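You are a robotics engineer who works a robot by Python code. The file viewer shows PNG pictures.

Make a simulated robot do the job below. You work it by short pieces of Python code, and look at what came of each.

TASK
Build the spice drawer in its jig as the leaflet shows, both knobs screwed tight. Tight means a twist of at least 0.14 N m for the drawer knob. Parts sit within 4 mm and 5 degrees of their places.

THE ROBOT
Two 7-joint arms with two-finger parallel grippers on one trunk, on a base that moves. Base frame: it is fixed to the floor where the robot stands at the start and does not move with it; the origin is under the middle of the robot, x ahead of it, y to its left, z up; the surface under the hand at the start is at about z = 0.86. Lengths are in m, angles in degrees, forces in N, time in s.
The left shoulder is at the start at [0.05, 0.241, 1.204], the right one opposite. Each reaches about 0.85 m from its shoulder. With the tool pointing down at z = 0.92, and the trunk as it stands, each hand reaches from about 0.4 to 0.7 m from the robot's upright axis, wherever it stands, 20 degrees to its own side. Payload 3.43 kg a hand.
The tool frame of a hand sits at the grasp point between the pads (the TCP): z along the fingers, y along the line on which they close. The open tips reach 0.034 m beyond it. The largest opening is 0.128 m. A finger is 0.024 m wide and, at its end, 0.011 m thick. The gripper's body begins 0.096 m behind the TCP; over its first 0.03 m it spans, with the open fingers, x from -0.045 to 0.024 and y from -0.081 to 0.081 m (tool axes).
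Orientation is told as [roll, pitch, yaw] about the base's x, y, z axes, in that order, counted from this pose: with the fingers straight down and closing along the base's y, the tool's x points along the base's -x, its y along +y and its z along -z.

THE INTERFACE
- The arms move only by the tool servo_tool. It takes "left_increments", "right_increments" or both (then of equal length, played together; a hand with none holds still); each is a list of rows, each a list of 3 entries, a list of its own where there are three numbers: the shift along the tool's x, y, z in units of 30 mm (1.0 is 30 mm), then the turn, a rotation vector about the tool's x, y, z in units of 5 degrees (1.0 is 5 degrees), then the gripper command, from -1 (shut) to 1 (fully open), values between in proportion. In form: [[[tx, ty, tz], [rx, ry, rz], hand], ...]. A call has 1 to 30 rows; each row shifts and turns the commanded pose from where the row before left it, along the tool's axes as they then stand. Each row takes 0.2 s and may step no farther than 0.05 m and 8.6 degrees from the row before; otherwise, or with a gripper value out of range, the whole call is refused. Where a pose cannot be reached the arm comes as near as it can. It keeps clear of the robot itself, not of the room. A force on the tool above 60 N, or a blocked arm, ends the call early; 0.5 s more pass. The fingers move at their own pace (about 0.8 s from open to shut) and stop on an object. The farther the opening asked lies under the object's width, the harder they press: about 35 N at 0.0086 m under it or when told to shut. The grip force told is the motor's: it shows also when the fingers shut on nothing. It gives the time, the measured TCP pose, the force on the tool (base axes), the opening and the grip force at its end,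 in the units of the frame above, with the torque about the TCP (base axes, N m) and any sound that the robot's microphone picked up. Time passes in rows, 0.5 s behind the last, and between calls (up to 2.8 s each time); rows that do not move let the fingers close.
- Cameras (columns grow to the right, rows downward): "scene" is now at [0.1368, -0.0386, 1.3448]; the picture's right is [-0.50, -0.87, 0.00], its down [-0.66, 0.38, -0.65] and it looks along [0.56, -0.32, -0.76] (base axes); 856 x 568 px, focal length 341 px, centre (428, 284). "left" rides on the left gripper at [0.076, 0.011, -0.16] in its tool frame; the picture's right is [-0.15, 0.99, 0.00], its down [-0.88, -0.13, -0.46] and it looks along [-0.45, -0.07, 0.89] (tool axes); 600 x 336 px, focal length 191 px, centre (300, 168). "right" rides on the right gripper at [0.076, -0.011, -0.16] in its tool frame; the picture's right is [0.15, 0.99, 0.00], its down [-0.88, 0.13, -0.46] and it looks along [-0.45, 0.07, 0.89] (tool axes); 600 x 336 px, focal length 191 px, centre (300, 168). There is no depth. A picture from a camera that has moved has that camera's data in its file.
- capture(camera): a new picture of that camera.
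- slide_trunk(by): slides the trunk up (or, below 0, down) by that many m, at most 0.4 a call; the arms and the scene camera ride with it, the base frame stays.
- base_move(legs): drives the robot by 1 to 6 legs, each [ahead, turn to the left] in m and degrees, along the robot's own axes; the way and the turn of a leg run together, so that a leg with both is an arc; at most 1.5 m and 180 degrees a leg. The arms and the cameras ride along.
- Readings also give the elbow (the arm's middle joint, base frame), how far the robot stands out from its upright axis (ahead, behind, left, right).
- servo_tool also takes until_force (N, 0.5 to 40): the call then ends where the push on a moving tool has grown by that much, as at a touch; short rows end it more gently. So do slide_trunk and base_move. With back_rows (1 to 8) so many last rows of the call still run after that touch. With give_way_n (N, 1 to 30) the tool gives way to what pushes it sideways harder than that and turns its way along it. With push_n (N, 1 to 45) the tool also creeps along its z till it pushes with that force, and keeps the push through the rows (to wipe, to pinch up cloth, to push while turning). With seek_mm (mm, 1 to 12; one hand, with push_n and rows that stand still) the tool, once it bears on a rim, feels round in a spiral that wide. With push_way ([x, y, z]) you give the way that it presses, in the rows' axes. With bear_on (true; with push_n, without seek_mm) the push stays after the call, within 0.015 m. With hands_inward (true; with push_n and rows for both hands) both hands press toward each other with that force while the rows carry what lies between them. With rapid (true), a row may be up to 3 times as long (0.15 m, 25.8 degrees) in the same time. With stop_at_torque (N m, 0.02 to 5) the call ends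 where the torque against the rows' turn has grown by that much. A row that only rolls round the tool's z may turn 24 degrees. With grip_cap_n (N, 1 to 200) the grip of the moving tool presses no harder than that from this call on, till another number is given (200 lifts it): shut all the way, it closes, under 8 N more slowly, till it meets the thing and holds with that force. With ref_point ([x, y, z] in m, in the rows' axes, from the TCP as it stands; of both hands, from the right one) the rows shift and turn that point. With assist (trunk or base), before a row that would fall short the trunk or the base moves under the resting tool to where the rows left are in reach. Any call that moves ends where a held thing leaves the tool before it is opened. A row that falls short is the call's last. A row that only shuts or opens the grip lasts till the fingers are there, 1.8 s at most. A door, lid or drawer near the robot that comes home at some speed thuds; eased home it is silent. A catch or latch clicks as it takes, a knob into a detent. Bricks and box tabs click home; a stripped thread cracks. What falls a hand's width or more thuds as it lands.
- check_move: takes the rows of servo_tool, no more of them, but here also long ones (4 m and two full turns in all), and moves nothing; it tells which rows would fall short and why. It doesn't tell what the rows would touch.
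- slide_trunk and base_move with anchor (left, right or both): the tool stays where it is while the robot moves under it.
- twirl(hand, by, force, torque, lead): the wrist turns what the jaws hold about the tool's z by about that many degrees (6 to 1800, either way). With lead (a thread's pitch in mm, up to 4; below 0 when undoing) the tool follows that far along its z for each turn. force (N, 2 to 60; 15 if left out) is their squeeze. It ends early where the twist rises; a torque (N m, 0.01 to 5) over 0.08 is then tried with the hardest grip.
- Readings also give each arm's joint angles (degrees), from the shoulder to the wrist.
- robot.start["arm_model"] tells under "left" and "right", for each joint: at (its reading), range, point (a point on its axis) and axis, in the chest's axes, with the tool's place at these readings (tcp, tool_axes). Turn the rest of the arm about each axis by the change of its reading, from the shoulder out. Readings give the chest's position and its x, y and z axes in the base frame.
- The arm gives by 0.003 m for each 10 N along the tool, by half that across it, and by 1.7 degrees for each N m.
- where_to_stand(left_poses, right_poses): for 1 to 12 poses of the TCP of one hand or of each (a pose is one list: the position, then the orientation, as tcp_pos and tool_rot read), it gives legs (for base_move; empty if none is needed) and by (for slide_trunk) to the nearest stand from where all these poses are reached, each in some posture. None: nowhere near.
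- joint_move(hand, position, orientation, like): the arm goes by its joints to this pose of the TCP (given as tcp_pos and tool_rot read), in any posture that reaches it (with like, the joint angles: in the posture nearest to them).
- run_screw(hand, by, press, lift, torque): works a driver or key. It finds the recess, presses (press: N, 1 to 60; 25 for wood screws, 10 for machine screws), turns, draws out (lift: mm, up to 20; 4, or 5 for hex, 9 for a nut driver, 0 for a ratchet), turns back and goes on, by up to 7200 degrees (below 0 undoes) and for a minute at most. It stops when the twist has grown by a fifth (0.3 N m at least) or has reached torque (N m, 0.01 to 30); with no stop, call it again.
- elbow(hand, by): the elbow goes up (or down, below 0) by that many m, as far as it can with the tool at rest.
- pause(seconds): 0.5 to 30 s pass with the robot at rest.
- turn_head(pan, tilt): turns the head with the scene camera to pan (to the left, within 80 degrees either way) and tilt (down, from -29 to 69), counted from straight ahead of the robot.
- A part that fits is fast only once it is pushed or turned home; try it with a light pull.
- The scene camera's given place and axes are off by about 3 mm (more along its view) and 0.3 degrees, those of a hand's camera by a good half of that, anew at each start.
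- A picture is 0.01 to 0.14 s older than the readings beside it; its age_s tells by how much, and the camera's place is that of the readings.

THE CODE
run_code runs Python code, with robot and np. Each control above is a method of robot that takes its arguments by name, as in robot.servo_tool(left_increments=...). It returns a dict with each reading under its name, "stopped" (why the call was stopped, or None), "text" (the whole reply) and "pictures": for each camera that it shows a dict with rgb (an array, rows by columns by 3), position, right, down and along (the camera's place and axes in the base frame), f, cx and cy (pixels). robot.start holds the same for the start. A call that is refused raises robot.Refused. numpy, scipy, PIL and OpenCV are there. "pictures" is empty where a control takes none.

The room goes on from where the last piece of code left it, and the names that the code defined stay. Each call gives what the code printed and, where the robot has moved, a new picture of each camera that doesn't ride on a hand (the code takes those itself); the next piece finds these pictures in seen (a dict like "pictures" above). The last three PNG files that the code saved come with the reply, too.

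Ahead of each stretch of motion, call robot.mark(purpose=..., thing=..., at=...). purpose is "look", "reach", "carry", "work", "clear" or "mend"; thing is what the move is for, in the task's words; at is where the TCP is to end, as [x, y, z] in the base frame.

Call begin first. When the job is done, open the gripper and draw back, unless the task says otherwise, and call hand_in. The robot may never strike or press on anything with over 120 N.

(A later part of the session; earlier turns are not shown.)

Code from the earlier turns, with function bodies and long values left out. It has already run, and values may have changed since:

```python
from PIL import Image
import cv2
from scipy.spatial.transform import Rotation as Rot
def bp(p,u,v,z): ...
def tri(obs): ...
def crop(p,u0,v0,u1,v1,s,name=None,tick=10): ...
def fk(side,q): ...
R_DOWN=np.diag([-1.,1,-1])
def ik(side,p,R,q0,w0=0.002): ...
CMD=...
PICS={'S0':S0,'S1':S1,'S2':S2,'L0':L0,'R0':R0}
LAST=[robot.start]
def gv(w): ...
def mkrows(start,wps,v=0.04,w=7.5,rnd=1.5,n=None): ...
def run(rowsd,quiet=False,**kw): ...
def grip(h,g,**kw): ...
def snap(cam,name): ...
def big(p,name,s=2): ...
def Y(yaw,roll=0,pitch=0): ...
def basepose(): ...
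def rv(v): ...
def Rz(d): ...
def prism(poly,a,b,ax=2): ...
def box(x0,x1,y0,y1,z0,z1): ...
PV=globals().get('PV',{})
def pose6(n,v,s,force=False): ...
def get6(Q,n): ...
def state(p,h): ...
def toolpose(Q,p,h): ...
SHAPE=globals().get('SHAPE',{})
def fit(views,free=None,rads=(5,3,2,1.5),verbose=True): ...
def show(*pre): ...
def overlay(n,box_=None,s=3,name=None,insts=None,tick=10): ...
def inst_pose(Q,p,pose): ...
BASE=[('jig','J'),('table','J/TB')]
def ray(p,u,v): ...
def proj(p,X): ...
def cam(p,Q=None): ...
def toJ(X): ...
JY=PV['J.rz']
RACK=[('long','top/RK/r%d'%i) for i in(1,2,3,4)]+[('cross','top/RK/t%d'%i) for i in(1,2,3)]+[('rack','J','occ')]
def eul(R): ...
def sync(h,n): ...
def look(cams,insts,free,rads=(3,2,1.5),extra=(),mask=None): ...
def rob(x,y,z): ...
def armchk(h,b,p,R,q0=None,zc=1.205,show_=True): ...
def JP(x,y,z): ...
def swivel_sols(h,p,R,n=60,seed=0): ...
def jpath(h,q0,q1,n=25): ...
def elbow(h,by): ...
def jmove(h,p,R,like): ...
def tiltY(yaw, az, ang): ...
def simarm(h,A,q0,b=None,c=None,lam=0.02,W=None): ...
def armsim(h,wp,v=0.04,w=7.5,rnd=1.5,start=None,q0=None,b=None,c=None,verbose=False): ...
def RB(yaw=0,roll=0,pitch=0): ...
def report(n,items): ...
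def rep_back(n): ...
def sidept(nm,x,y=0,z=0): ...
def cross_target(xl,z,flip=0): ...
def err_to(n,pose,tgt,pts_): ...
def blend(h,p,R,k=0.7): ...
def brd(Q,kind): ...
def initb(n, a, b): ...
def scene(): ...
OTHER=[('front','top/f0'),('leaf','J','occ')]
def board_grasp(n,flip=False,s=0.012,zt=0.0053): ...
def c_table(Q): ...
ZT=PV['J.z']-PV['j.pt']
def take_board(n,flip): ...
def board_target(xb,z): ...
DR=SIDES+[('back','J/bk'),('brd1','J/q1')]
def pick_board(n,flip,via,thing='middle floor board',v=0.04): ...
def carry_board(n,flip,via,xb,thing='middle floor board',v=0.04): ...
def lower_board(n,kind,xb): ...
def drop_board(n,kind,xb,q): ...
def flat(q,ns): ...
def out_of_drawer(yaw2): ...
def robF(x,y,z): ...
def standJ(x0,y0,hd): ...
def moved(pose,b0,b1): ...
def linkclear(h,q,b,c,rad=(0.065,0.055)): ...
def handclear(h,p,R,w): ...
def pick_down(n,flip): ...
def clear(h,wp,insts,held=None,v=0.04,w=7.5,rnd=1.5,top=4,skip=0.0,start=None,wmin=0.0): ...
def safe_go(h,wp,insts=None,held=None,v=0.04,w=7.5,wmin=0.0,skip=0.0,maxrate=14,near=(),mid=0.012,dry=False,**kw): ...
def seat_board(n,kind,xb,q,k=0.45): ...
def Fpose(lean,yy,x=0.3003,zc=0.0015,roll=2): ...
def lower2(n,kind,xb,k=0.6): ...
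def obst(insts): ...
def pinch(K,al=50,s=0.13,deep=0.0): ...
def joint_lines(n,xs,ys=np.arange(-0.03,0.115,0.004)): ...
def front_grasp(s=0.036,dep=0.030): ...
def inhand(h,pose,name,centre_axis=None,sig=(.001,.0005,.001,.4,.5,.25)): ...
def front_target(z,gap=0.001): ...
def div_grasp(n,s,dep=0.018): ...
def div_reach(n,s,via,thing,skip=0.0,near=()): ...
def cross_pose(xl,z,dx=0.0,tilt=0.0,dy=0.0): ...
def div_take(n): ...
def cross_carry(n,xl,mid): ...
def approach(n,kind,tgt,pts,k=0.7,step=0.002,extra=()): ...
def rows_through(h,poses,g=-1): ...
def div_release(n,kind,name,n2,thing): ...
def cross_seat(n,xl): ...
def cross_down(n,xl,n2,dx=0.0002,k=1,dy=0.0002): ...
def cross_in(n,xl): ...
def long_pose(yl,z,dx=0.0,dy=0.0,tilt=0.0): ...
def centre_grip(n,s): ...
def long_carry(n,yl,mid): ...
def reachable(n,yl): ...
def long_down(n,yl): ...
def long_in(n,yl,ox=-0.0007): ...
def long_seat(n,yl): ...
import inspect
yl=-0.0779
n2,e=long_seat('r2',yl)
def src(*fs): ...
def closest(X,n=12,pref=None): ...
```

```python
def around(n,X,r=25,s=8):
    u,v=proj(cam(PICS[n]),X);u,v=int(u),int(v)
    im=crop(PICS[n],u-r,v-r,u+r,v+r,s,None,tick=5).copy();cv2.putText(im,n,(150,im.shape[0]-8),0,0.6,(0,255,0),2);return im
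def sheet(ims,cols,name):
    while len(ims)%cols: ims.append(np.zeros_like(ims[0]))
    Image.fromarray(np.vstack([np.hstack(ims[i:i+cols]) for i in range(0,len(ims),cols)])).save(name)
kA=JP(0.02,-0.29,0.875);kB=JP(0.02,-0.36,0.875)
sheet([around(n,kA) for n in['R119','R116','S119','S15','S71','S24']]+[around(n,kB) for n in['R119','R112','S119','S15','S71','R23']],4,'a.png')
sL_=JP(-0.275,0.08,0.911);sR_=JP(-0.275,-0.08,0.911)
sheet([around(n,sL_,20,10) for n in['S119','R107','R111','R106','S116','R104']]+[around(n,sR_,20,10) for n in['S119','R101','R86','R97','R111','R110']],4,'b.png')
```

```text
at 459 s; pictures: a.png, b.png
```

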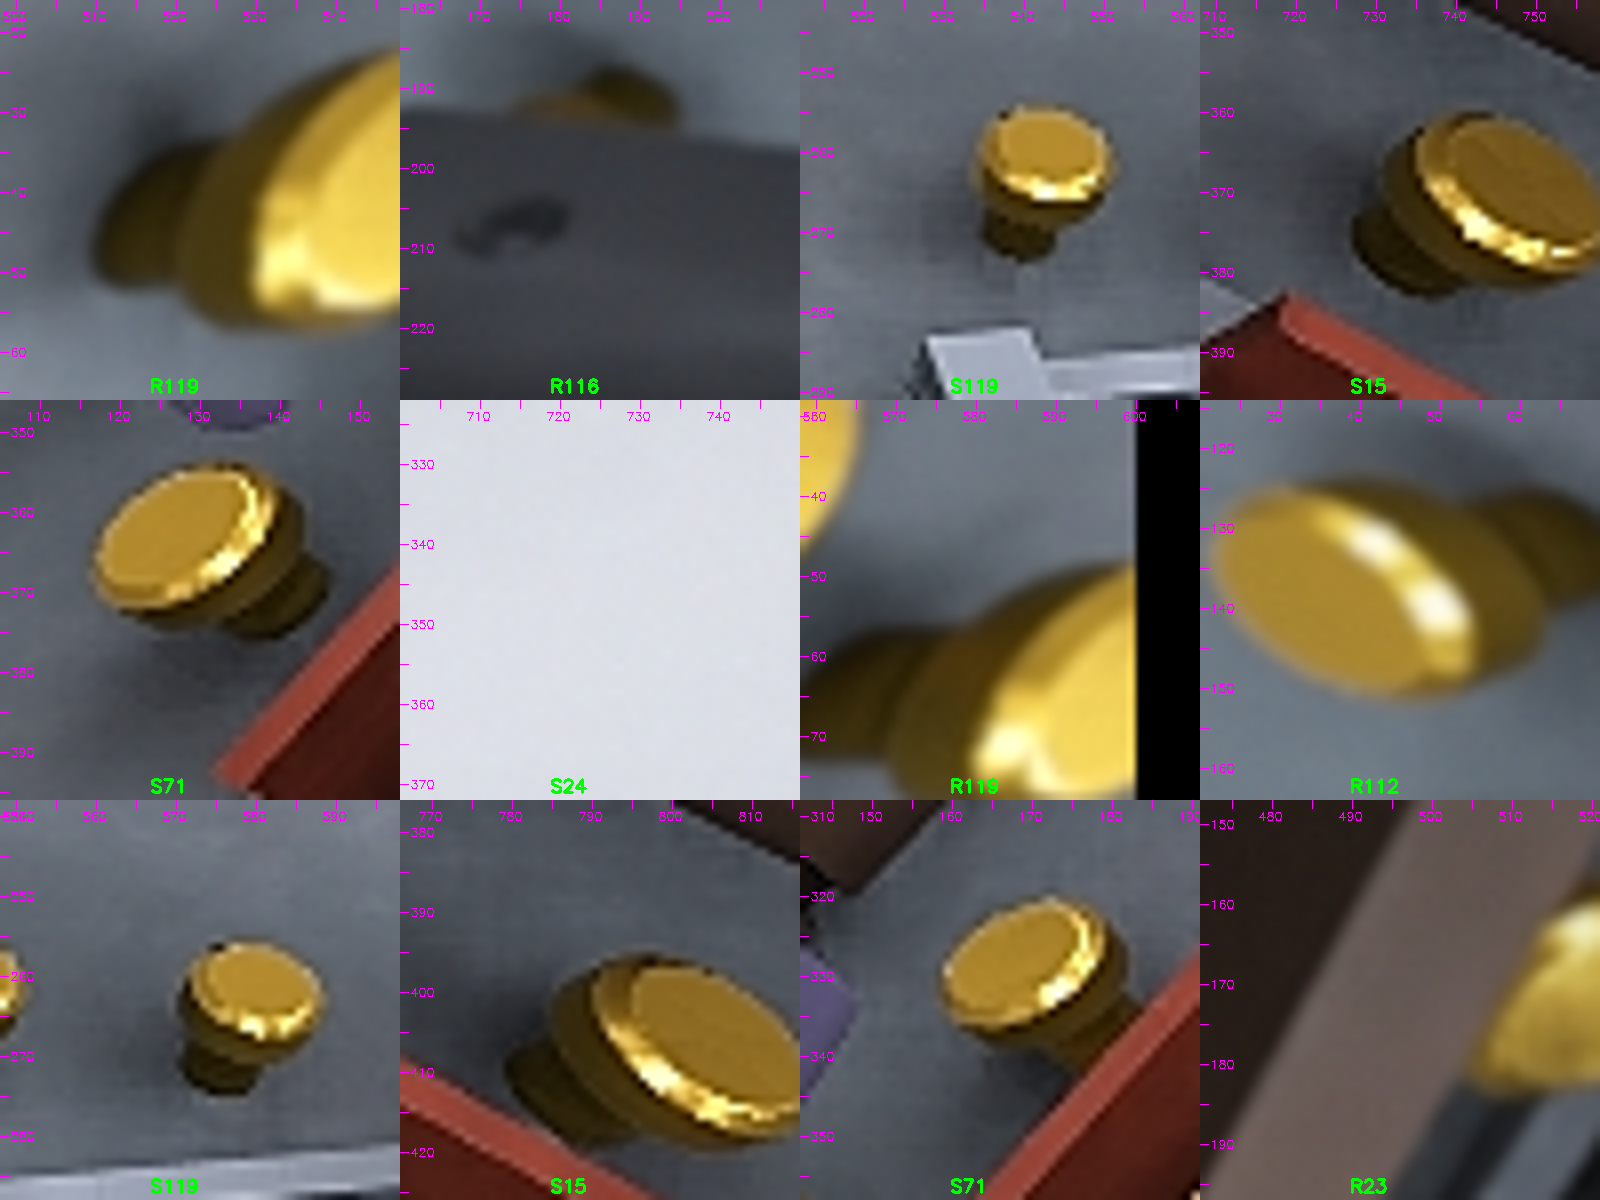

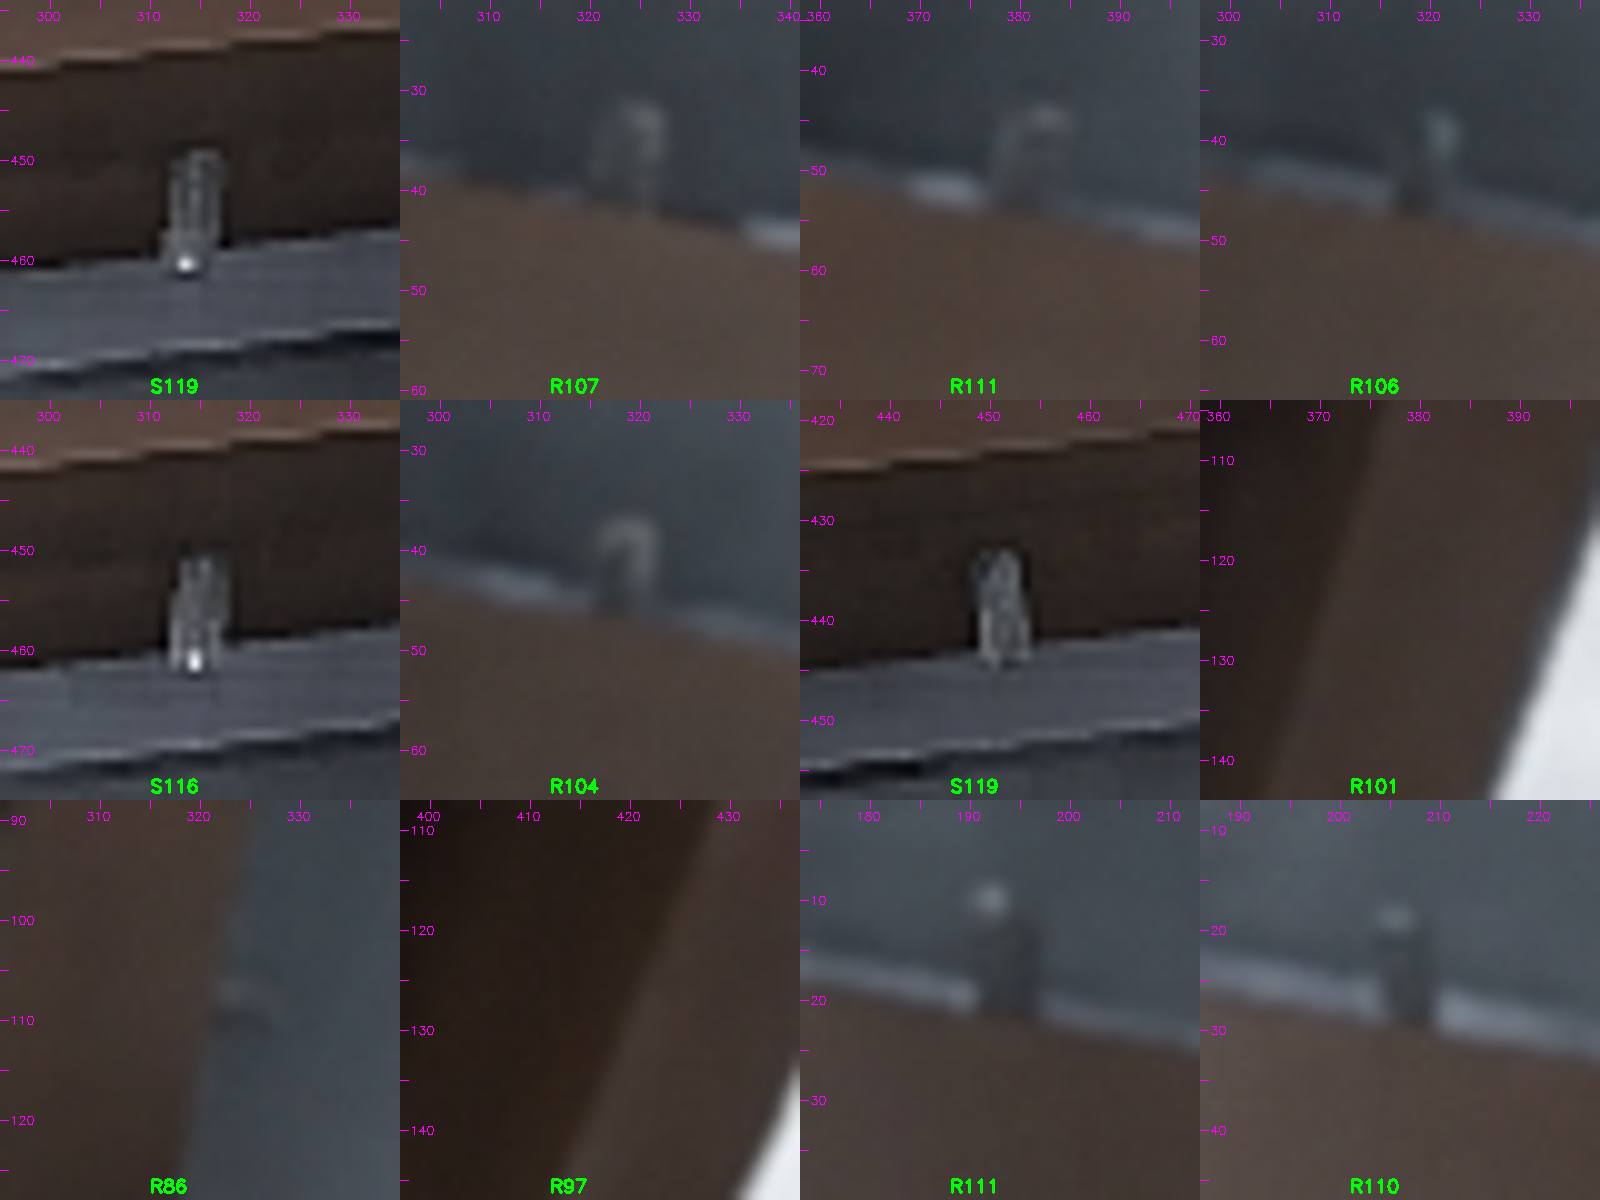

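```python
from scipy.optimize import least_squares
from scipy.spatial import ConvexHull
from scipy import ndimage as ndi
KS=dict(rs=0.008,R=0.015,h1=0.014,h2=0.024,H=0.027,rt=0.012)
def projN(c,X):
    d=X-c['position'];z=d@c['along'];return np.c_[c['cx']+c['f']*(d@c['right'])/z,c['cy']+c['f']*(d@c['down'])/z]
c_=cam(PICS['S119']);print(projN(c_,np.array([kA])),proj(c_,kA))
TH=np.linspace(0,2*np.pi,72,endpoint=False)
def ring(t,R,r,z): return t+np.c_[r*np.cos(TH),r*np.sin(TH),np.full(len(TH),z)]@R.T
def knob_polys(c,t,R,S):
    o=[]
    for pr in([(S['rs'],0),(S['rs'],S['h1'])],[(S['R'],S['h1']),(S['R'],S['h2']),(S['rt'],S['H'])]):
        P=projN(c,np.vstack([ring(t,R,r,z) for r,z in pr]));o.append(P[ConvexHull(P).vertices])
    return o
def polysd(P,X):
    E=np.roll(P,-1,0)-P;N=np.c_[E[:,1],-E[:,0]];N/=np.linalg.norm(N,axis=1)[:,None]+1e-12
    return (np.einsum('ijk,jk->ij',X[:,None]-P[None],N)).max(1)
def sil(polys,step=1.0):
    pts=[];nr=[]
    for i,P in enumerate(polys):
        Q=np.vstack([P,P[:1]]);L=np.r_[0,np.cumsum(np.linalg.norm(np.diff(Q,axis=0),axis=1))];s=np.arange(0,L[-1],step)
        f=lambda s:np.c_[np.interp(s%L[-1],L,Q[:,0]),np.interp(s%L[-1],L,Q[:,1])]
        X=f(s);T=f(s+.5)-f(s-.5);N=np.c_[T[:,1],-T[:,0]];N/=np.linalg.norm(N,axis=1)[:,None]
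        ok=np.ones(len(X),bool)
        for j,P2 in enumerate(polys):
            if j!=i: ok&=polysd(P2,X)>1.5
        pts.append(X[ok]);nr.append(N[ok])
    return np.vstack(pts),np.vstack(nr)
def gold(p):
    a=p['rgb'].astype(float);return np.minimum(a[...,0]-a[...,2],1.3*(a[...,1]-a[...,2]))
def gold_edges(p,polys,rad):
    G=gold(p);X,N=sil(polys);s=np.arange(-rad-2.5,rad+2.51,0.25);o=[]
    for x,n in zip(X,N):
        q=x+s[:,None]*n
        if q[:,0].min()<1 or q[:,1].min()<1 or q[:,0].max()>G.shape[1]-2 or q[:,1].max()>G.shape[0]-2: continue
        g=ndi.map_coordinates(G,[q[:,1]-PXO,q[:,0]-PXO],order=1);bg=g[-4:].mean()
        if bg>0 or g[:4].mean()<12: continue
        rgb=p['rgb'][int(q[-2,1]),int(q[-2,0])].astype(int)
        if rgb[0]>rgb[2]+3: continue
        # outermost rise
        idx=np.where(g>bg+14)[0]
        if not len(idx): continue
        k=idx[-1];lv=g[max(k-6,0)];half=(bg+lv)/2;j=np.where(g>half)[0][-1]
        if j>=len(s)-1: continue
        d=s[j]+0.25*(g[j]-half)/(g[j]-g[j+1])
        if abs(d)<=rad: o.append(x+d*n)
    return np.array(o).reshape(-1,2)
PXO=0.5
def kdraw(n,t,R,S,r=28,s=7,E=None):
    p=PICS[n];c=cam(p);u,v=projN(c,np.array([t+R@[0,0,0.016]]))[0].astype(int);im=crop(p,u-r,v-r,u+r,v+r,s,None,tick=0).copy()
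    for P in knob_polys(c,t,R,S)+[projN(c,ring(t,R,S['rt'],S['H'])),projN(c,ring(t,R,S['R'],S['h2']))]:
        cv2.polylines(im,[np.round((P-[u-r,v-r])*s).astype(np.int32)],True,(0,255,255),1)
    if E is not None:
        for e in E: cv2.circle(im,tuple(np.round((e-[u-r,v-r])*s).astype(int).tolist()),1,(255,0,0),-1)
    cv2.putText(im,n,(5,im.shape[0]-8),0,0.6,(0,255,0),2);return im
XA,_=tri([(cam(PICS['S119']),542,259),(cam(PICS['S71']),127,361.5)]);XB,_2=tri([(cam(PICS['S119']),579.5,260.5),(cam(PICS['R112']),35,138),(cam(PICS['S71']),168,328)])
print(XA,_,toJ(XA),XB,_2,toJ(XB),XA[2]-ZT,XB[2]-ZT)
```

```text
[[537.062  266.1103]] [537.062  266.1103]
[ 0.5848 -0.7511  0.8843] [[0.0, -0.0], [0.0, 0.0]] [ 0.0286 -0.3     0.0115] [ 0.5641 -0.8155  0.8864] [[-0.1, 0.2], [0.5, 0.1], [-0.2, -0.4]] [ 0.0146 -0.3662  0.0136] 0.023885465515900095 0.026009289224526166
at 459 s; pictures: none, as the robot has not moved
```

```python
KS=dict(rs=0.0075,R=0.014,h1=0.013,h2=0.022,H=0.025,rt=0.011)
KP={'A':XA[:2].copy(),'B':XB[:2].copy()}
KV={'A':['S119','S116','S118','R119','R118','R115','R117','S71','S15','S112','R113'],'B':['S119','S116','S118','R116','R112','R108','R102','R98','R94','S71','S15','S112']}
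keys=['rs','R','h1','h2','H','rt']
def kfit(KV,free_shape=True,rads=(3,2,1.5,1.2)):
    for rad in rads:
        obs=[]
        for k in KV:
            for n in KV[k]:
                c=cam(PICS[n]);E=gold_edges(PICS[n],knob_polys(c,np.r_[KP[k],ZT],np.eye(3),KS),rad)
                if len(E)>8: obs.append((k,n,c,E))
        ks=list(KV);x0=np.r_[np.concatenate([KP[k] for k in ks]),[KS[k] for k in keys] if free_shape else []]
        def un(x):
            S=dict(zip(keys,x[2*len(ks):])) if free_shape else KS
            return {k:x[2*i:2*i+2] for i,k in enumerate(ks)},S
        def res(x,sep=False):
            P,S=un(x);o=[]
            for k,n,c,E in obs: o.append(np.min([polysd(Q,E) for Q in knob_polys(c,np.r_[P[k],ZT],np.eye(3),S)],0))
            return o if sep else np.concatenate(o+[(x-x0)/0.004])
        r=least_squares(res,x0,loss='soft_l1',f_scale=0.4,diff_step=None,x_scale=0.001)
        P,S=un(r.x);KP.update(P);KS.update(S)
    print({k:np.round(v*1e3,2) for k,v in KS.items()},{k:np.round(toJ(np.r_[v,ZT])[:2]*1e3,1) for k,v in KP.items()})
    print([(k,n,len(E),round(float(np.sqrt((o**2).mean())),2)) for (k,n,c,E),o in zip(obs,res(r.x,True))])
    return obs
obs=kfit(KV)
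sheet([kdraw(n,np.r_[KP[k],ZT],np.eye(3),KS,E=E) for k,n,c,E in obs if n not in('S118','S112','S116','R118','R115')][:12],4,'a.png')
```

```text
{'rs': np.float64(8.54), 'R': np.float64(15.23), 'h1': np.float64(18.69), 'h2': np.float64(27.44), 'H': np.float64(29.98), 'rt': np.float64(13.37)} {'A': array([  21.6, -298.9]), 'B': array([  10.7, -365.6])}
[('A', 'S119', 53, 0.2), ('A', 'S116', 53, 0.19), ('A', 'S118', 54, 0.2), ('A', 'R119', 144, 0.37), ('A', 'R118', 121, 0.33), ('A', 'R115', 100, 0.31), ('A', 'R117', 109, 0.3), ('A', 'S71', 72, 0.37), ('A', 'S15', 86, 0.37), ('A', 'S112', 54, 0.21), ('A', 'R113', 119, 0.35), ('B', 'S119', 56, 0.16), ('B', 'S116', 55, 0.17), ('B', 'S118', 56, 0.16), ('B', 'R116', 93, 0.45), ('B', 'R112', 130, 0.41), ('B', 'R108', 76, 0.29), ('B', 'R102', 102, 0.32), ('B', 'R98', 93, 0.3), ('B', 'R94', 94, 0.37), ('B', 'S71', 54, 0.25), ('B', 'S15', 82, 0.39), ('B', 'S112', 55, 0.14)]
at 459 s; pictures: a.png
```

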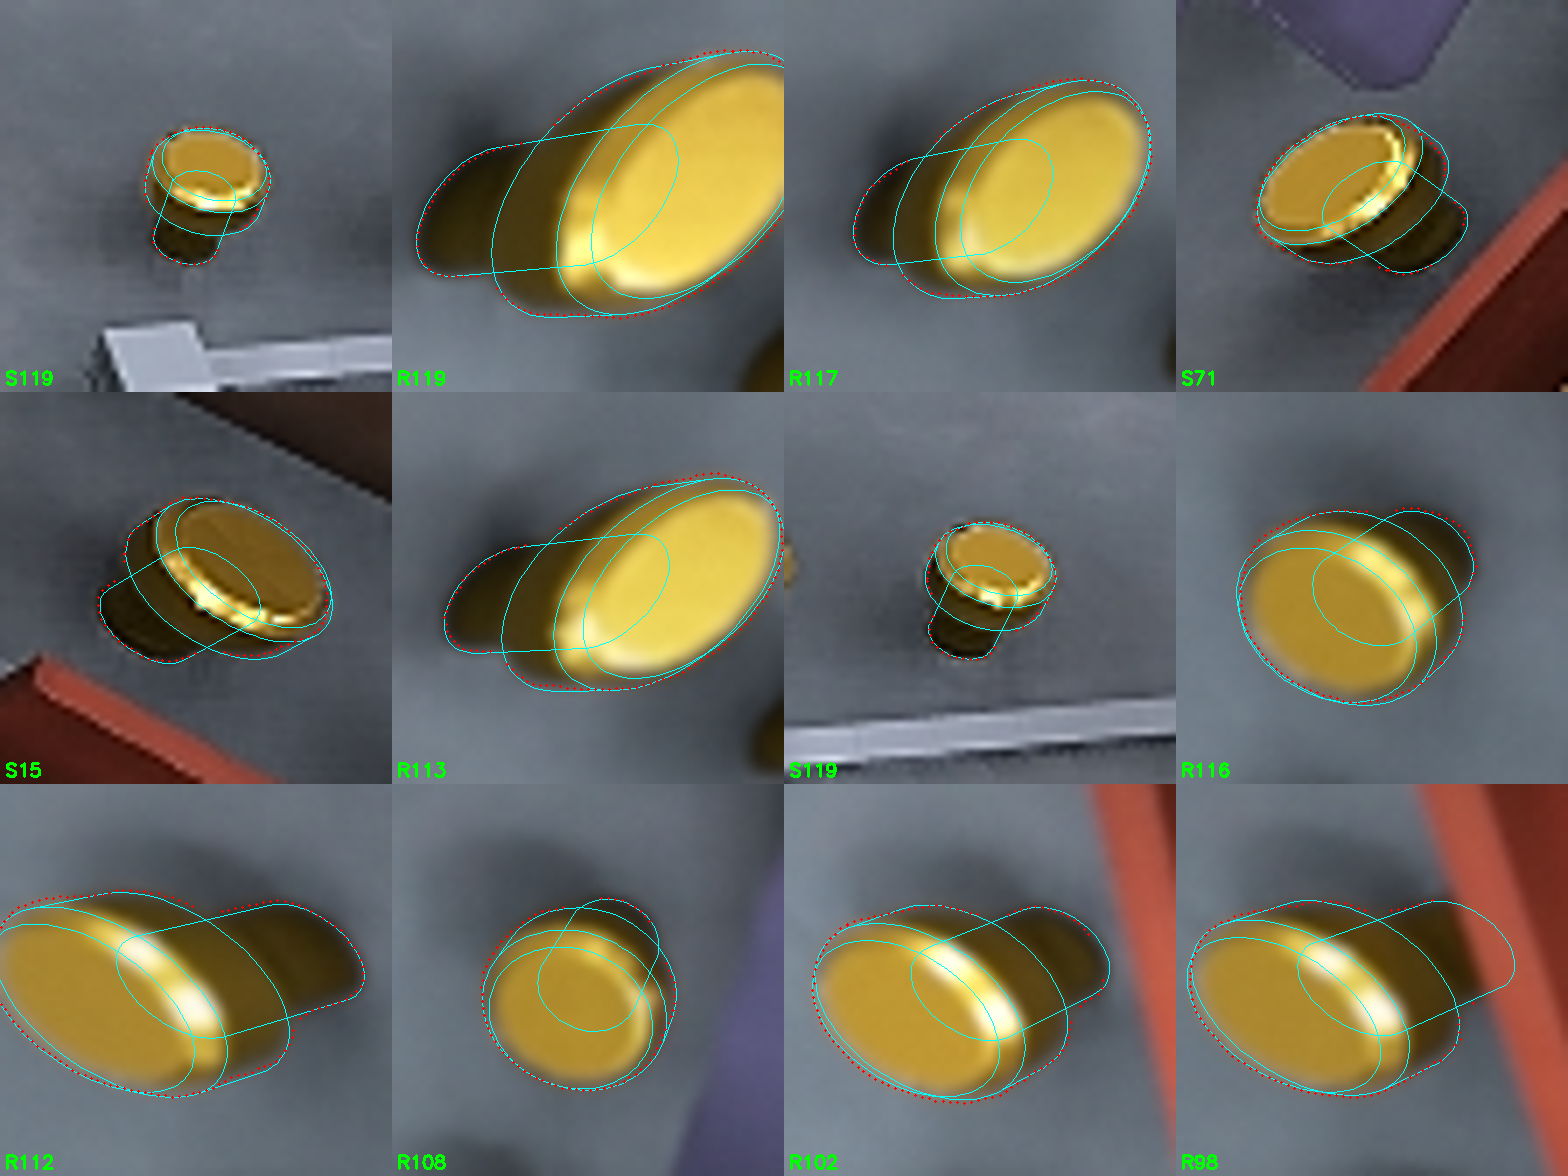

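```python
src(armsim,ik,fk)
def HZ(roll):  # tool z along J +x; roll 0: camera up
    return Rz(JY)@np.array([[0,0,1.],[0,-1,0],[1,0,0]])@rv([0,0,roll])@R_DOWN.T
print(R_DOWN,Y(0),np.round(CMD['right'][1],2))
```

```text
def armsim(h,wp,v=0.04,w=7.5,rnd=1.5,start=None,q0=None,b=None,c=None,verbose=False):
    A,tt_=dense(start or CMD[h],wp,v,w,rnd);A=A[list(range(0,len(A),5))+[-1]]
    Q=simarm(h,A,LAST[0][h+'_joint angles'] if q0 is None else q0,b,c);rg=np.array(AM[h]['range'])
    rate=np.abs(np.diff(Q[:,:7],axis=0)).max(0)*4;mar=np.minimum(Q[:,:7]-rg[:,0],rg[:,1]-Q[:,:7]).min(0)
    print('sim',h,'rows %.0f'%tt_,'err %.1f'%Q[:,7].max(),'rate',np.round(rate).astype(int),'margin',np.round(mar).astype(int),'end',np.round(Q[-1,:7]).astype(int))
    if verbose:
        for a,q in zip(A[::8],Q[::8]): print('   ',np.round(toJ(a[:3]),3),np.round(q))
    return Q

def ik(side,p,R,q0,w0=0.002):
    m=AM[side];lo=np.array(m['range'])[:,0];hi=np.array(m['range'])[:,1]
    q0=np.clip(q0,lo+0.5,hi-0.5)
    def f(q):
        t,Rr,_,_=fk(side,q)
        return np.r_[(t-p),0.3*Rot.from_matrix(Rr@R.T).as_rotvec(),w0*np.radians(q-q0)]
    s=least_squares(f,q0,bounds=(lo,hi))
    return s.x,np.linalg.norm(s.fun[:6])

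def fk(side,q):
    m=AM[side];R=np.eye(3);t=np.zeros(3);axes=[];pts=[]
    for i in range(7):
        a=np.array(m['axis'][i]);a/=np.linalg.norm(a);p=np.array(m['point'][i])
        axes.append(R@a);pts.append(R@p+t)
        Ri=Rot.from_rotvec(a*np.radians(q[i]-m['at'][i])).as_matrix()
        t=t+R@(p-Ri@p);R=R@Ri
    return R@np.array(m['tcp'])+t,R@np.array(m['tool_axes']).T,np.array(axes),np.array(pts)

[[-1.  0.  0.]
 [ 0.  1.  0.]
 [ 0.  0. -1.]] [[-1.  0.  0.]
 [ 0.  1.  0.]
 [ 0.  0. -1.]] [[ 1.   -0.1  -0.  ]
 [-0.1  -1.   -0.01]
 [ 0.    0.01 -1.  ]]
at 459 s; pictures: none, as the robot has not moved
```

```python
def HZ(roll): return Rz(JY)@np.array([[0,0,1.],[0,-1,0],[1,0,0]])@rv([0,0,roll])
TIPZ=0.009
def kgrasp(k,yaw): return np.r_[KP[k],ZT+TIPZ+0.034],Y(JY+yaw)
def afterlegs(b,legs):
    b=np.array(b,float)
    for L,a in legs:
        h0=np.radians(b[2]);da=np.radians(a)
        if abs(a)<1e-6: b[:2]+=L*np.array([np.cos(h0),np.sin(h0)])
        else: b[:2]+=L/da*np.array([np.sin(h0+da)-np.sin(h0),-np.cos(h0+da)+np.cos(h0)])
        b[2]+=a
    return b
def bJ(b): return np.round(np.r_[toJ(np.r_[b[:2],0])[:2],b[2]-JY],3)
b0=basepose();print(bJ(b0))
gB,RB_=kgrasp('B',180)
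wp=[(CMD['right'][0]+[0,0,0.062],CMD['right'][1],gv(0.018),0.02),(JP(-0.07,-0.24,1.015),Y(JY+180),gv(0.046)),(gB+[0,0,0.05],RB_,gv(0.046)),(gB,RB_,gv(0.046),0.012)]
Q=armsim('right',wp);qB=Q[-1,:7]
car=[rob(0.33,-0.36,1.03),RB(180),-1]
Q=armsim('right',[(gB+[0,0,0.05],RB_,-1),tuple(car)],start=[gB,RB_,-1],q0=qB);qC=Q[-1,:7]
for x0,y0,hd,zc in[(-0.88,0.08,0,1.2),(-0.88,0.08,0,1.05),(-0.88,0.0,0,1.2),(-0.95,0.0,0,1.2),(-0.80,0.0,0,1.2),(-0.95,0.0,0,1.05)]:
    b,c=standJ(x0,y0,hd);c[2]=zc;st=moved(car,b0,b);st[0][2]+=zc-1.2
    print(x0,y0,hd,zc,np.round(toJ(st[0]),2))
    Q=armsim('right',[(JP(-0.42,-0.08,0.93),HZ(0),-1),(JP(-0.314,-0.08,0.911),HZ(0),-1)],start=st,q0=qC,b=b,c=c)
```

```text
[-0.538 -0.024 -6.455]
sim right rows 17 err 0.0 rate [2 6 1 8 2 2 7] margin [80 37 60 48 73 16 14] end [  81   36  -85   64   84  -86 -158]
sim right rows 10 err 0.0 rate [ 3  7  1 12  3  4  5] margin [79 59 62 18 66 14 14] end [  91   84  -77  126   98 -101 -137]
-0.88 0.08 0 1.2 [-0.55 -0.28  0.16]
sim right rows 16 err 39.8 rate [ 7  6  6  8 24  7 11] margin [79 61 37  0 66 14 35] end [  56   38 -105  103  -43  -79  -64]
-0.88 0.08 0 1.05 [-0.55 -0.28  0.01]
sim right rows 16 err 61.6 rate [ 5  8  8  8 23  7  9] margin [79 62 37  0 66 14 35] end [  79   44 -108  124  -23  -84  -74]
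-0.88 0.0 0 1.2 [-0.55 -0.36  0.16]
sim right rows 16 err 38.5 rate [ 6  8  7  9 21  7 10] margin [79 46 32  0 66 11 35] end [  61   23 -112   97  -35  -88  -64]
-0.95 0.0 0 1.2 [-0.62 -0.36  0.16]
sim right rows 16 err 6.7 rate [ 5  7  4 10 17  7  8] margin [79 43 41  0 66 14 35] end [  60   20 -103   84  -35  -75  -64]
-0.8 0.0 0 1.2 [-0.47 -0.36  0.16]
sim right rows 16 err 79.2 rate [ 9 16 14  9 30 16 17] margin [79 47 25  1 66  0 35] end [  55   25 -113  109  -42  -99  -70]
-0.95 0.0 0 1.05 [-0.62 -0.36  0.01]
sim right rows 16 err 13.2 rate [ 2  6  4  8 14  7  7] margin [79 49 44  0 66 14 35] end [  78   26 -102  103  -17  -80  -76]
at 459 s; pictures: none, as the robot has not moved
```

```python
from scipy.spatial.transform import Slerp
LW=0.236
def wpath(st,en,g,fr=((0.25,0.12),(0.5,0.32),(0.75,0.6))):
    w0=st[0]-LW*st[1][:,2];w1=en[0]-LW*en[1][:,2];S=Slerp([0,1],Rot.from_matrix([st[1],en[1]]));o=[]
    for a,s in fr:
        R=S(a).as_matrix();w=w0+(w1-w0)*s;o.append((w+LW*R[:,2],R,g))
    return o+[(en[0],en[1],g)]
XF=PV['fr.x']-PV['f.t'];XT=XF-(0.034+TIPZ);ZS=PV['J.z']+0.039
for x0,y0,hd,zc in[(-0.90,0.08,0,1.2),(-0.93,0.08,0,1.2),(-0.93,0.0,0,1.2),(-0.98,0.0,0,1.2),(-0.98,0.08,0,1.2)]:
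  for roll in(0,-90):
    b,c=standJ(x0,y0,hd);c[2]=zc;st=moved(car,b0,b);st[0][2]+=zc-1.2
    print(x0,y0,hd,zc,roll)
    Q=armsim('right',wpath(st,(JP(XT-0.06,-0.08,ZS),HZ(roll)),-1)+[(JP(XT,-0.08,ZS),HZ(roll),-1)],start=st,q0=qC,b=b,c=c)
    armchk('right',b,JP(XT,-0.08,ZS),HZ(roll),Q[-1,:7],zc)
```

```text
-0.9 0.08 0 1.2 0
sim right rows 15 err 0.0 rate [ 6  8  2  9 16  7  9] margin [79 61 50 10 66 14 35] end [ 51  38 -96  99 -45 -73 -67]
[ 51.  38. -96.  99. -45. -73. -67.] err 0.0000 elbowJ [-0.652 -0.334  0.162] wristJ [-0.549 -0.08   0.039]
-0.9 0.08 0 1.2 -90
sim right rows 19 err 0.0 rate [ 3  6  4  7 11  5  4] margin [79 58 34 10 66 14 19] end [  62   35 -111   99  -39  -79 -149]
[  62.   35. -111.   99.  -39.  -79. -149.] err 0.0000 elbowJ [-0.619 -0.325  0.199] wristJ [-0.549 -0.08   0.039]
-0.93 0.08 0 1.2 0
sim right rows 15 err 0.0 rate [ 6  8  2  9 16  7  9] margin [79 58 52 12 66 14 35] end [ 52  35 -94  94 -44 -68 -66]
[ 52.  35. -94.  94. -44. -68. -66.] err 0.0000 elbowJ [-0.674 -0.324  0.162] wristJ [-0.549 -0.08   0.039]
-0.93 0.08 0 1.2 -90
sim right rows 19 err 0.0 rate [ 3  6  3  7 10  5  4] margin [79 56 35 12 66 14 19] end [  64   33 -110   94  -37  -75 -148]
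[  64.   33. -110.   94.  -37.  -75. -148.] err 0.0000 elbowJ [-0.642 -0.315  0.201] wristJ [-0.549 -0.08   0.039]
-0.93 0.0 0 1.2 0
sim right rows 15 err 0.0 rate [ 5  9  3 11 15  7  8] margin [79 46 48 11 66 14 35] end [ 54  23 -97  88 -40 -75 -69]
[ 54.  23. -97.  88. -40. -75. -69.] err 0.0000 elbowJ [-0.643 -0.342  0.153] wristJ [-0.549 -0.08   0.039]
-0.93 0.0 0 1.2 -90
sim right rows 20 err 0.0 rate [ 2  7  3  7 10  6  3] margin [79 42 31 11 66 14 21] end [  66   19 -114   88  -30  -82 -149]
[  66.   19. -114.   88.  -30.  -82. -149.] err 0.0000 elbowJ [-0.61  -0.326  0.2  ] wristJ [-0.549 -0.08   0.039]
-0.98 0.0 0 1.2 0
sim right rows 15 err 0.0 rate [ 4  9  2 11 15  7  8] margin [79 42 51 14 66 14 35] end [ 56  19 -95  76 -39 -66 -67]
[ 56.  19. -95.  76. -39. -66. -67.] err 0.0000 elbowJ [-0.683 -0.322  0.157] wristJ [-0.549 -0.08   0.039]
-0.98 0.0 0 1.2 -90
sim right rows 20 err 0.0 rate [ 2  6  3  9 10  6  3] margin [79 39 34 14 66 14 21] end [  67   16 -112   76  -29  -73 -147]
[  67.   16. -112.   76.  -29.  -73. -147.] err 0.0000 elbowJ [-0.654 -0.309  0.202] wristJ [-0.549 -0.08   0.039]
-0.98 0.08 0 1.2 0
sim right rows 15 err 0.0 rate [ 5  8  2 10 15  7  9] margin [79 54 56 14 66 14 35] end [ 53  31 -90  83 -44 -61 -64]
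[ 53.  31. -90.  83. -44. -61. -64.] err 0.0000 elbowJ [-0.709 -0.303  0.162] wristJ [-0.549 -0.08   0.039]
-0.98 0.08 0 1.2 -90
sim right rows 19 err 0.0 rate [ 3  6  3  9 10  5  4] margin [79 52 38 14 66 14 18] end [  65   29 -108   83  -36  -67 -145]
[  65.   29. -108.   83.  -36.  -67. -145.] err 0.0000 elbowJ [-0.679 -0.296  0.203] wristJ [-0.549 -0.08   0.039]
at 459 s; pictures: none, as the robot has not moved
```

```python
div_release('r2','long','l4',n2,'long divider')
SHAPE['knobbox']=lambda Q:[box(-.0085,.0085,-.0085,.0085,0,.0185),box(-.015,.015,-.015,.015,.0185,.03)]
for k in 'AB':
    tj=toJ(np.r_[KP[k],ZT]);pose6('kn'+k,[tj[0],tj[1],tj[2],0,0,0],[0,0,0,0,0,0],True)
KN=[('knobbox','J/knA'),('knobbox','J/knB')]
gB,RB_=kgrasp('B',180);o_=gv(0.046)
robot.mark(purpose='reach',thing='knob',at=gB.tolist())
wp=[(CMD['right'][0]+[0,0,0.06],CMD['right'][1],gv(0.018),0.02),(JP(-0.07,-0.23,1.015),Y(JY+180),o_),(gB+[0,0,0.052],RB_,o_),(gB+[0,0,0.02],RB_,o_,0.016),(gB,RB_,o_,0.01)]
try:
    r=safe_go('right',wp,insts=scene()+KN,v=0.036,skip=0.18,near=('knB',))
    ns=look(['right','scene'],scene(),[],rads=(3,2,1.5));sync('right',ns[0]);print(ns)
    big(PICS[ns[0]],'a.png')
except RuntimeError as ex: print(ex)
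```

```text
0.0181 [-0.3, -0.1, 0.2]
clear hand [(8, 'knobbox:knB1', 0.81), (9, 'table:TB0', 0.99), (14, 'knobbox:knB0', 0.88), (16, 'knobbox:knA1', 0.99)]
sim right rows 18 err 0.0 rate [2 5 1 7 2 2 7] margin [80 37 60 48 73 16 14] end [  81   36  -85   64   84  -86 -158]
right t 464.2 p [ 0.5618 -0.8144  0.9011] rot [-0.1, -0.1, 174.0] p-cmd [ 1.5  0.1 -2.3] drot [ 0.11  0.09 -0.16] fk-cmd [ 1.6 -1.  -2.8] 
   F [0.3, -0.2, 0.2] T [-0.01, -0.03, 0.01] w 0.046 0.1 q [80.0, 35.3, -84.1, 63.2, 82.9, -86.5, -158.5]
   NOTE None ["right joints allow a turn about the tool's z of: [330.0, -10.0]", 'stops so far: 2']
fit: R120:339/0.46 S120:2679/0.19
sync right true-cmd [ 1.16 -0.37 -2.68] [ 0.21  0.11 -0.22]
['R120', 'S120']
at 464 s; pictures: scene, a.png
```

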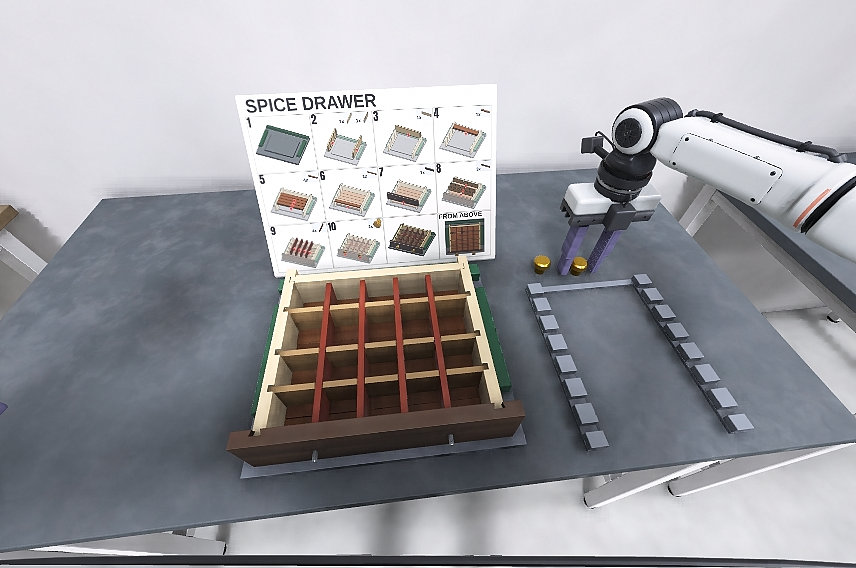

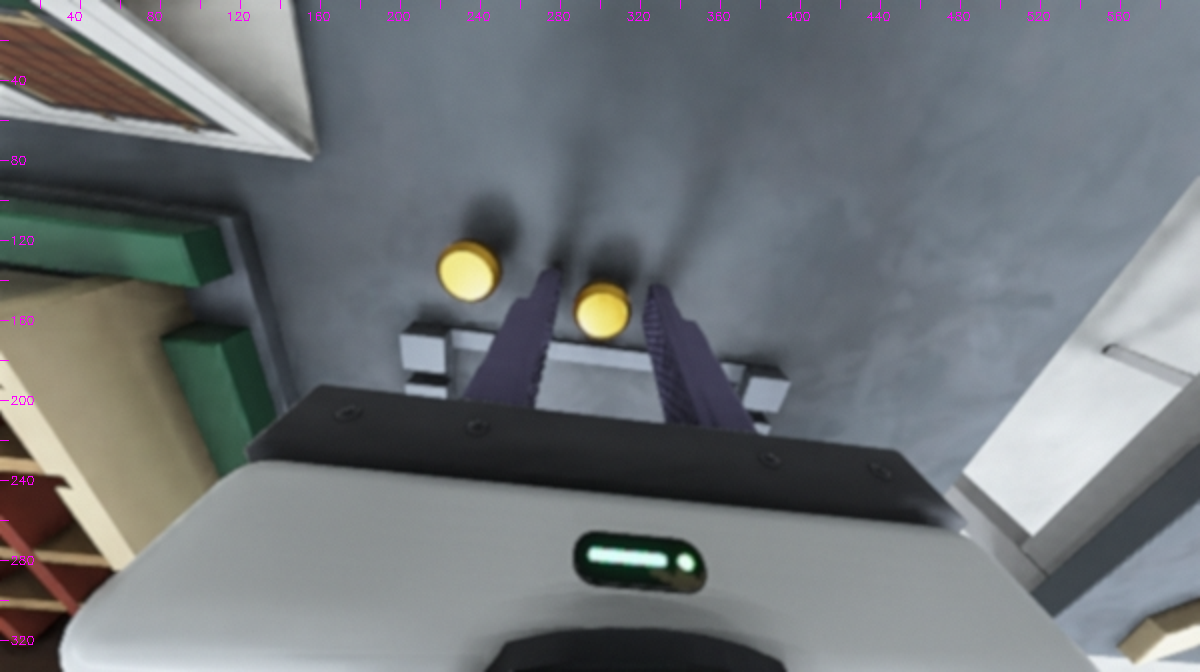

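```python
def kloc(n,k,h):
    p=PICS[n];c=cam(p);xy=KP[k].copy()
    for rad in(3,2,1.5,1.2):
        E=gold_edges(p,knob_polys(c,np.r_[xy,ZT],np.eye(3),KS),rad)
        f=lambda x:np.min([polysd(Q,E) for Q in knob_polys(c,np.r_[x[:2],ZT],np.eye(3),KS)],0)-x[2]
        r=least_squares(f,np.r_[xy,0],loss='soft_l1',f_scale=0.4,x_scale=[.001,.001,1]);xy=r.x[:2]
    t,R=toolpose(PV,p,h);d=R.T@(np.r_[xy,ZT+0.023]-t)
    print(n,k,len(E),'rms %.2f grow %.2f'%(np.sqrt((r.fun**2).mean()),r.x[2]),'vs model',np.round((xy-KP[k])*1e3,2),'head in tool',np.round(d*1e3,2))
    return xy,d,E
xyB,dB,E=kloc('R120','B','right');xyA,dA,E2=kloc('R120','A','right')
sheet([kdraw('R120',np.r_[xyB,ZT],np.eye(3),KS,r=45,s=7,E=E),kdraw('R120',np.r_[xyA,ZT],np.eye(3),KS,r=45,s=7,E=E2)],2,'a.png')
```

```text
R120 B 81 rms 0.39 grow -0.17 vs model [-0.17 -0.12] head in tool [-1.3  -0.05 17.32]
R120 A 88 rms 0.21 grow -0.25 vs model [0.53 0.21] head in tool [  9.98 -67.14  17.53]
at 464 s; pictures: a.png
```

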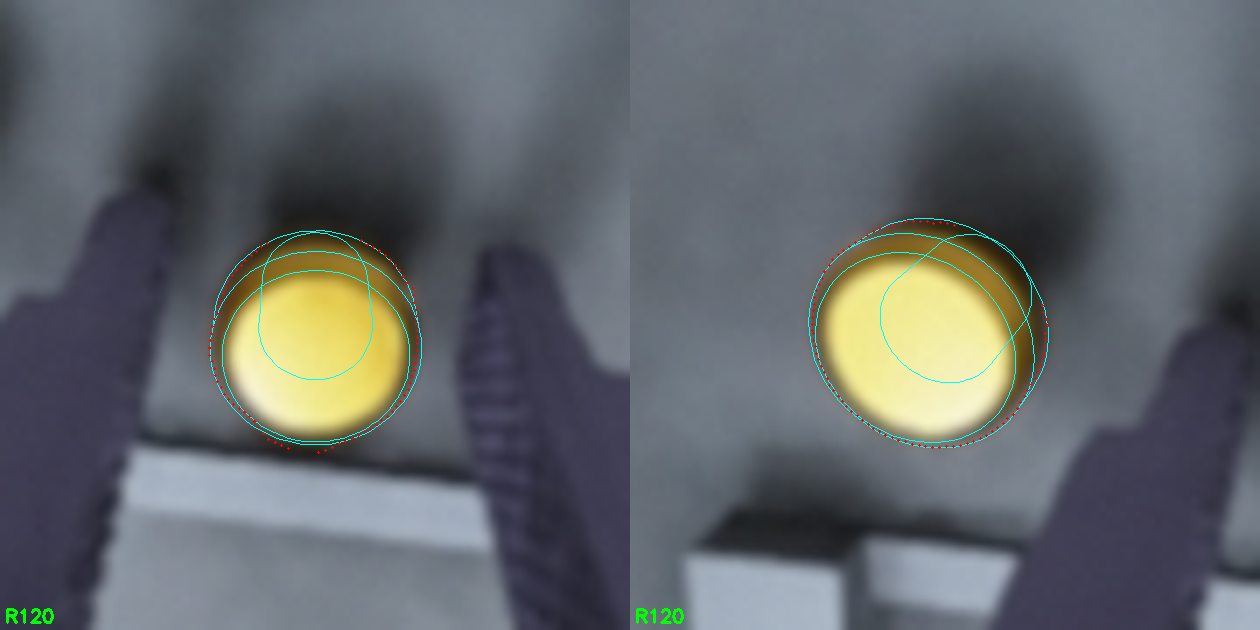

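```python
p=CMD['right'][0]+CMD['right'][1]@[-0.0011,0,-0.0015]
run({'right':mkrows(CMD['right'],[(p,CMD['right'][1],gv(0.037))],rnd=0,n=1)},quiet=True)
r=grip('right',-1)
ns=look(['right','scene'],scene(),[],rads=(3,2,1.5));sync('right',ns[0]);print(ns)
xyB,dB,E=kloc(ns[0],'B','right')
sheet([kdraw(ns[0],np.r_[xyB,ZT],np.eye(3),KS,r=45,s=7,E=E),kdraw(ns[1],np.r_[xyB,ZT],np.eye(3),KS,r=45,s=7)],2,'a.png')
```

```text
right t 465.8 p [ 0.5605 -0.8148  0.9016] rot [-0.1, -0.1, 174.0] p-cmd [ 0.1 -0.  -0.6] drot [-0.1  -0.03  0.06] fk-cmd [0.6 0.5 0.2] 
   F [-0.6, 0.0, 1.1] T [-0.04, 0.02, 0.01] w 0.0283 35.1 q [80.1, 35.5, -84.0, 63.8, 82.9, -86.7, -158.1]
   NOTE None ["right joints allow a turn about the tool's z of: [330.0, -10.0]", 'stops so far: 2']
fit: R121:317/0.39 S121:2686/0.19
sync right true-cmd [0.33 0.78 0.71] [ 0.02 -0.01  0.01]
['R121', 'S121']
R121 B 81 rms 0.49 grow 0.08 vs model [0.23 0.36] head in tool [-0.11  0.26 19.53]
at 466 s; pictures: scene, a.png
```

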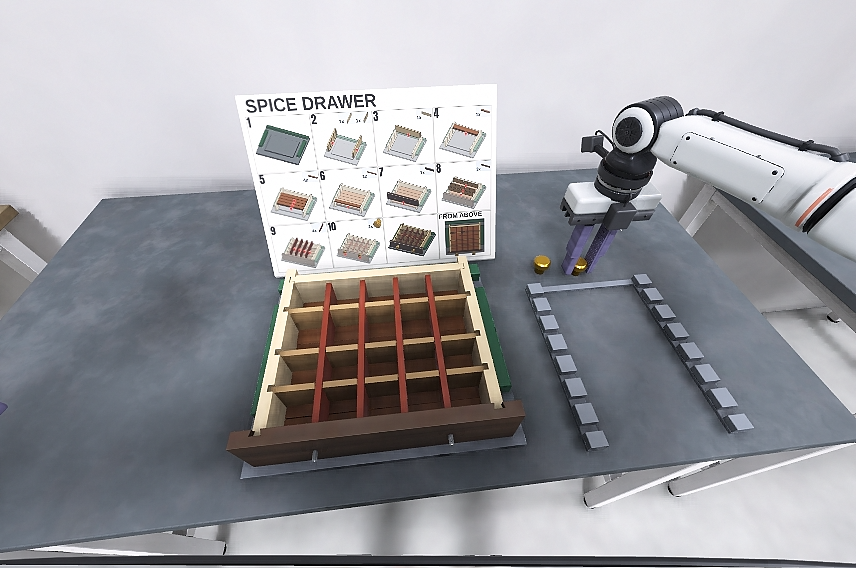

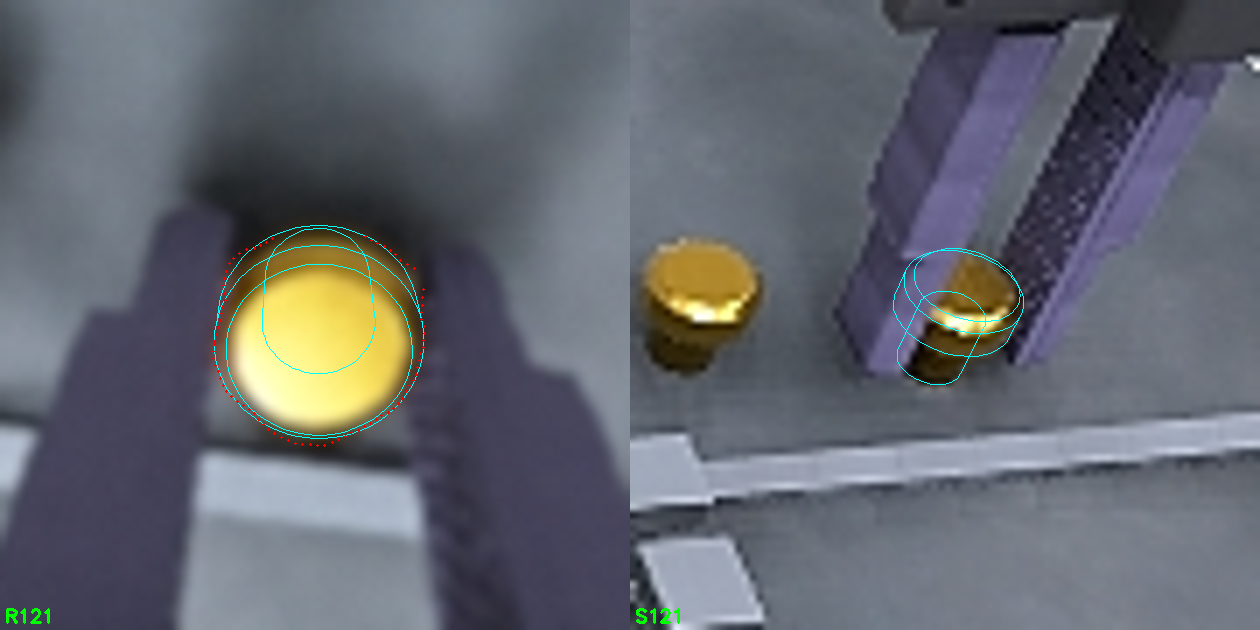

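```python
KH={'right':np.array([-0.0001,0,0.0425])}
b0=basepose();c0=np.array(LAST[0]['chest position'])
for hd in(-32,-35,-38,-42):
  b1=afterlegs(b0,[[0,hd-(b0[2]-JY)]]);c1=np.r_[b1[:2],1.2];st=moved(CMD['left'],b0,b1)
  for yaw in(90,110):
    gA,RA=kgrasp('A',yaw);print(hd,yaw,np.round(toJ(st[0]),2),np.round(eul(Rz(-JY)@st[1]@R_DOWN.T)))
    o_=gv(0.046)
    wp=[(JP(-0.06,-0.03,1.04),Y(JY+35),o_),(JP(0.0,-0.24,1.025),Y(JY+yaw-12),o_),(gA+[0,0,0.052],RA,o_),(gA,RA,o_,0.012)]
    Q=armsim('left',wp,start=st,b=b1,c=c1)
```

```text
-32 90 [-0.09  0.21  0.17] [ -0.  -0. -42.]
sim left rows 24 err 0.0 rate [ 2  7  1 14  2  4 12] margin [79 20 63 15 62 10 14] end [ 82  -3 -84  30  80 -87 154]
-32 110 [-0.09  0.21  0.17] [ -0.  -0. -42.]
sim left rows 27 err 2.0 rate [22 13 39 13 33 22 12] margin [79 17 68 15 62  1  0] end [ 74  -6 -50  30  46 -95 170]
-35 90 [-0.07  0.18  0.17] [ -0.  -0. -45.]
sim left rows 25 err 0.0 rate [ 2  7  1 12  2  4 12] margin [80 28 64 15 62 11 11] end [ 82   5 -83  40  80 -87 159]
-35 110 [-0.07  0.18  0.17] [ -0.  -0. -45.]
sim left rows 27 err 9.2 rate [27 14 46 12 36 27 12] margin [80 21 69 15 62  1  0] end [  68   -2  -39   40   36 -101  171]
-38 90 [-0.06  0.16  0.17] [ -0.  -0. -48.]
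sim left rows 25 err 0.0 rate [ 2  7  1 10  2  4 11] margin [80 35 64 15 62 11  8] end [ 81  12 -83  48  80 -88 163]
-38 110 [-0.06  0.16  0.17] [ -0.  -0. -48.]
sim left rows 28 err 18.1 rate [27 16 42 11 32 24 11] margin [81 24 70 15 62  0  0] end [  64    1  -32   48   30 -105  171]
-42 90 [-0.05  0.12  0.17] [ -0.  -0. -52.]
sim left rows 26 err 0.0 rate [ 2  7  1 10  2  3 10] margin [81 42 65 15 62 11  4] end [ 80  20 -82  56  79 -89 168]
-42 110 [-0.05  0.12  0.17] [ -0.  -0. -52.]
sim left rows 28 err 33.8 rate [39 19 59 11 37 33 10] margin [82 27 71 15 62  0  1] end [  59    4  -24   56   24 -110  171]
at 466 s; pictures: none, as the robot has not moved
```

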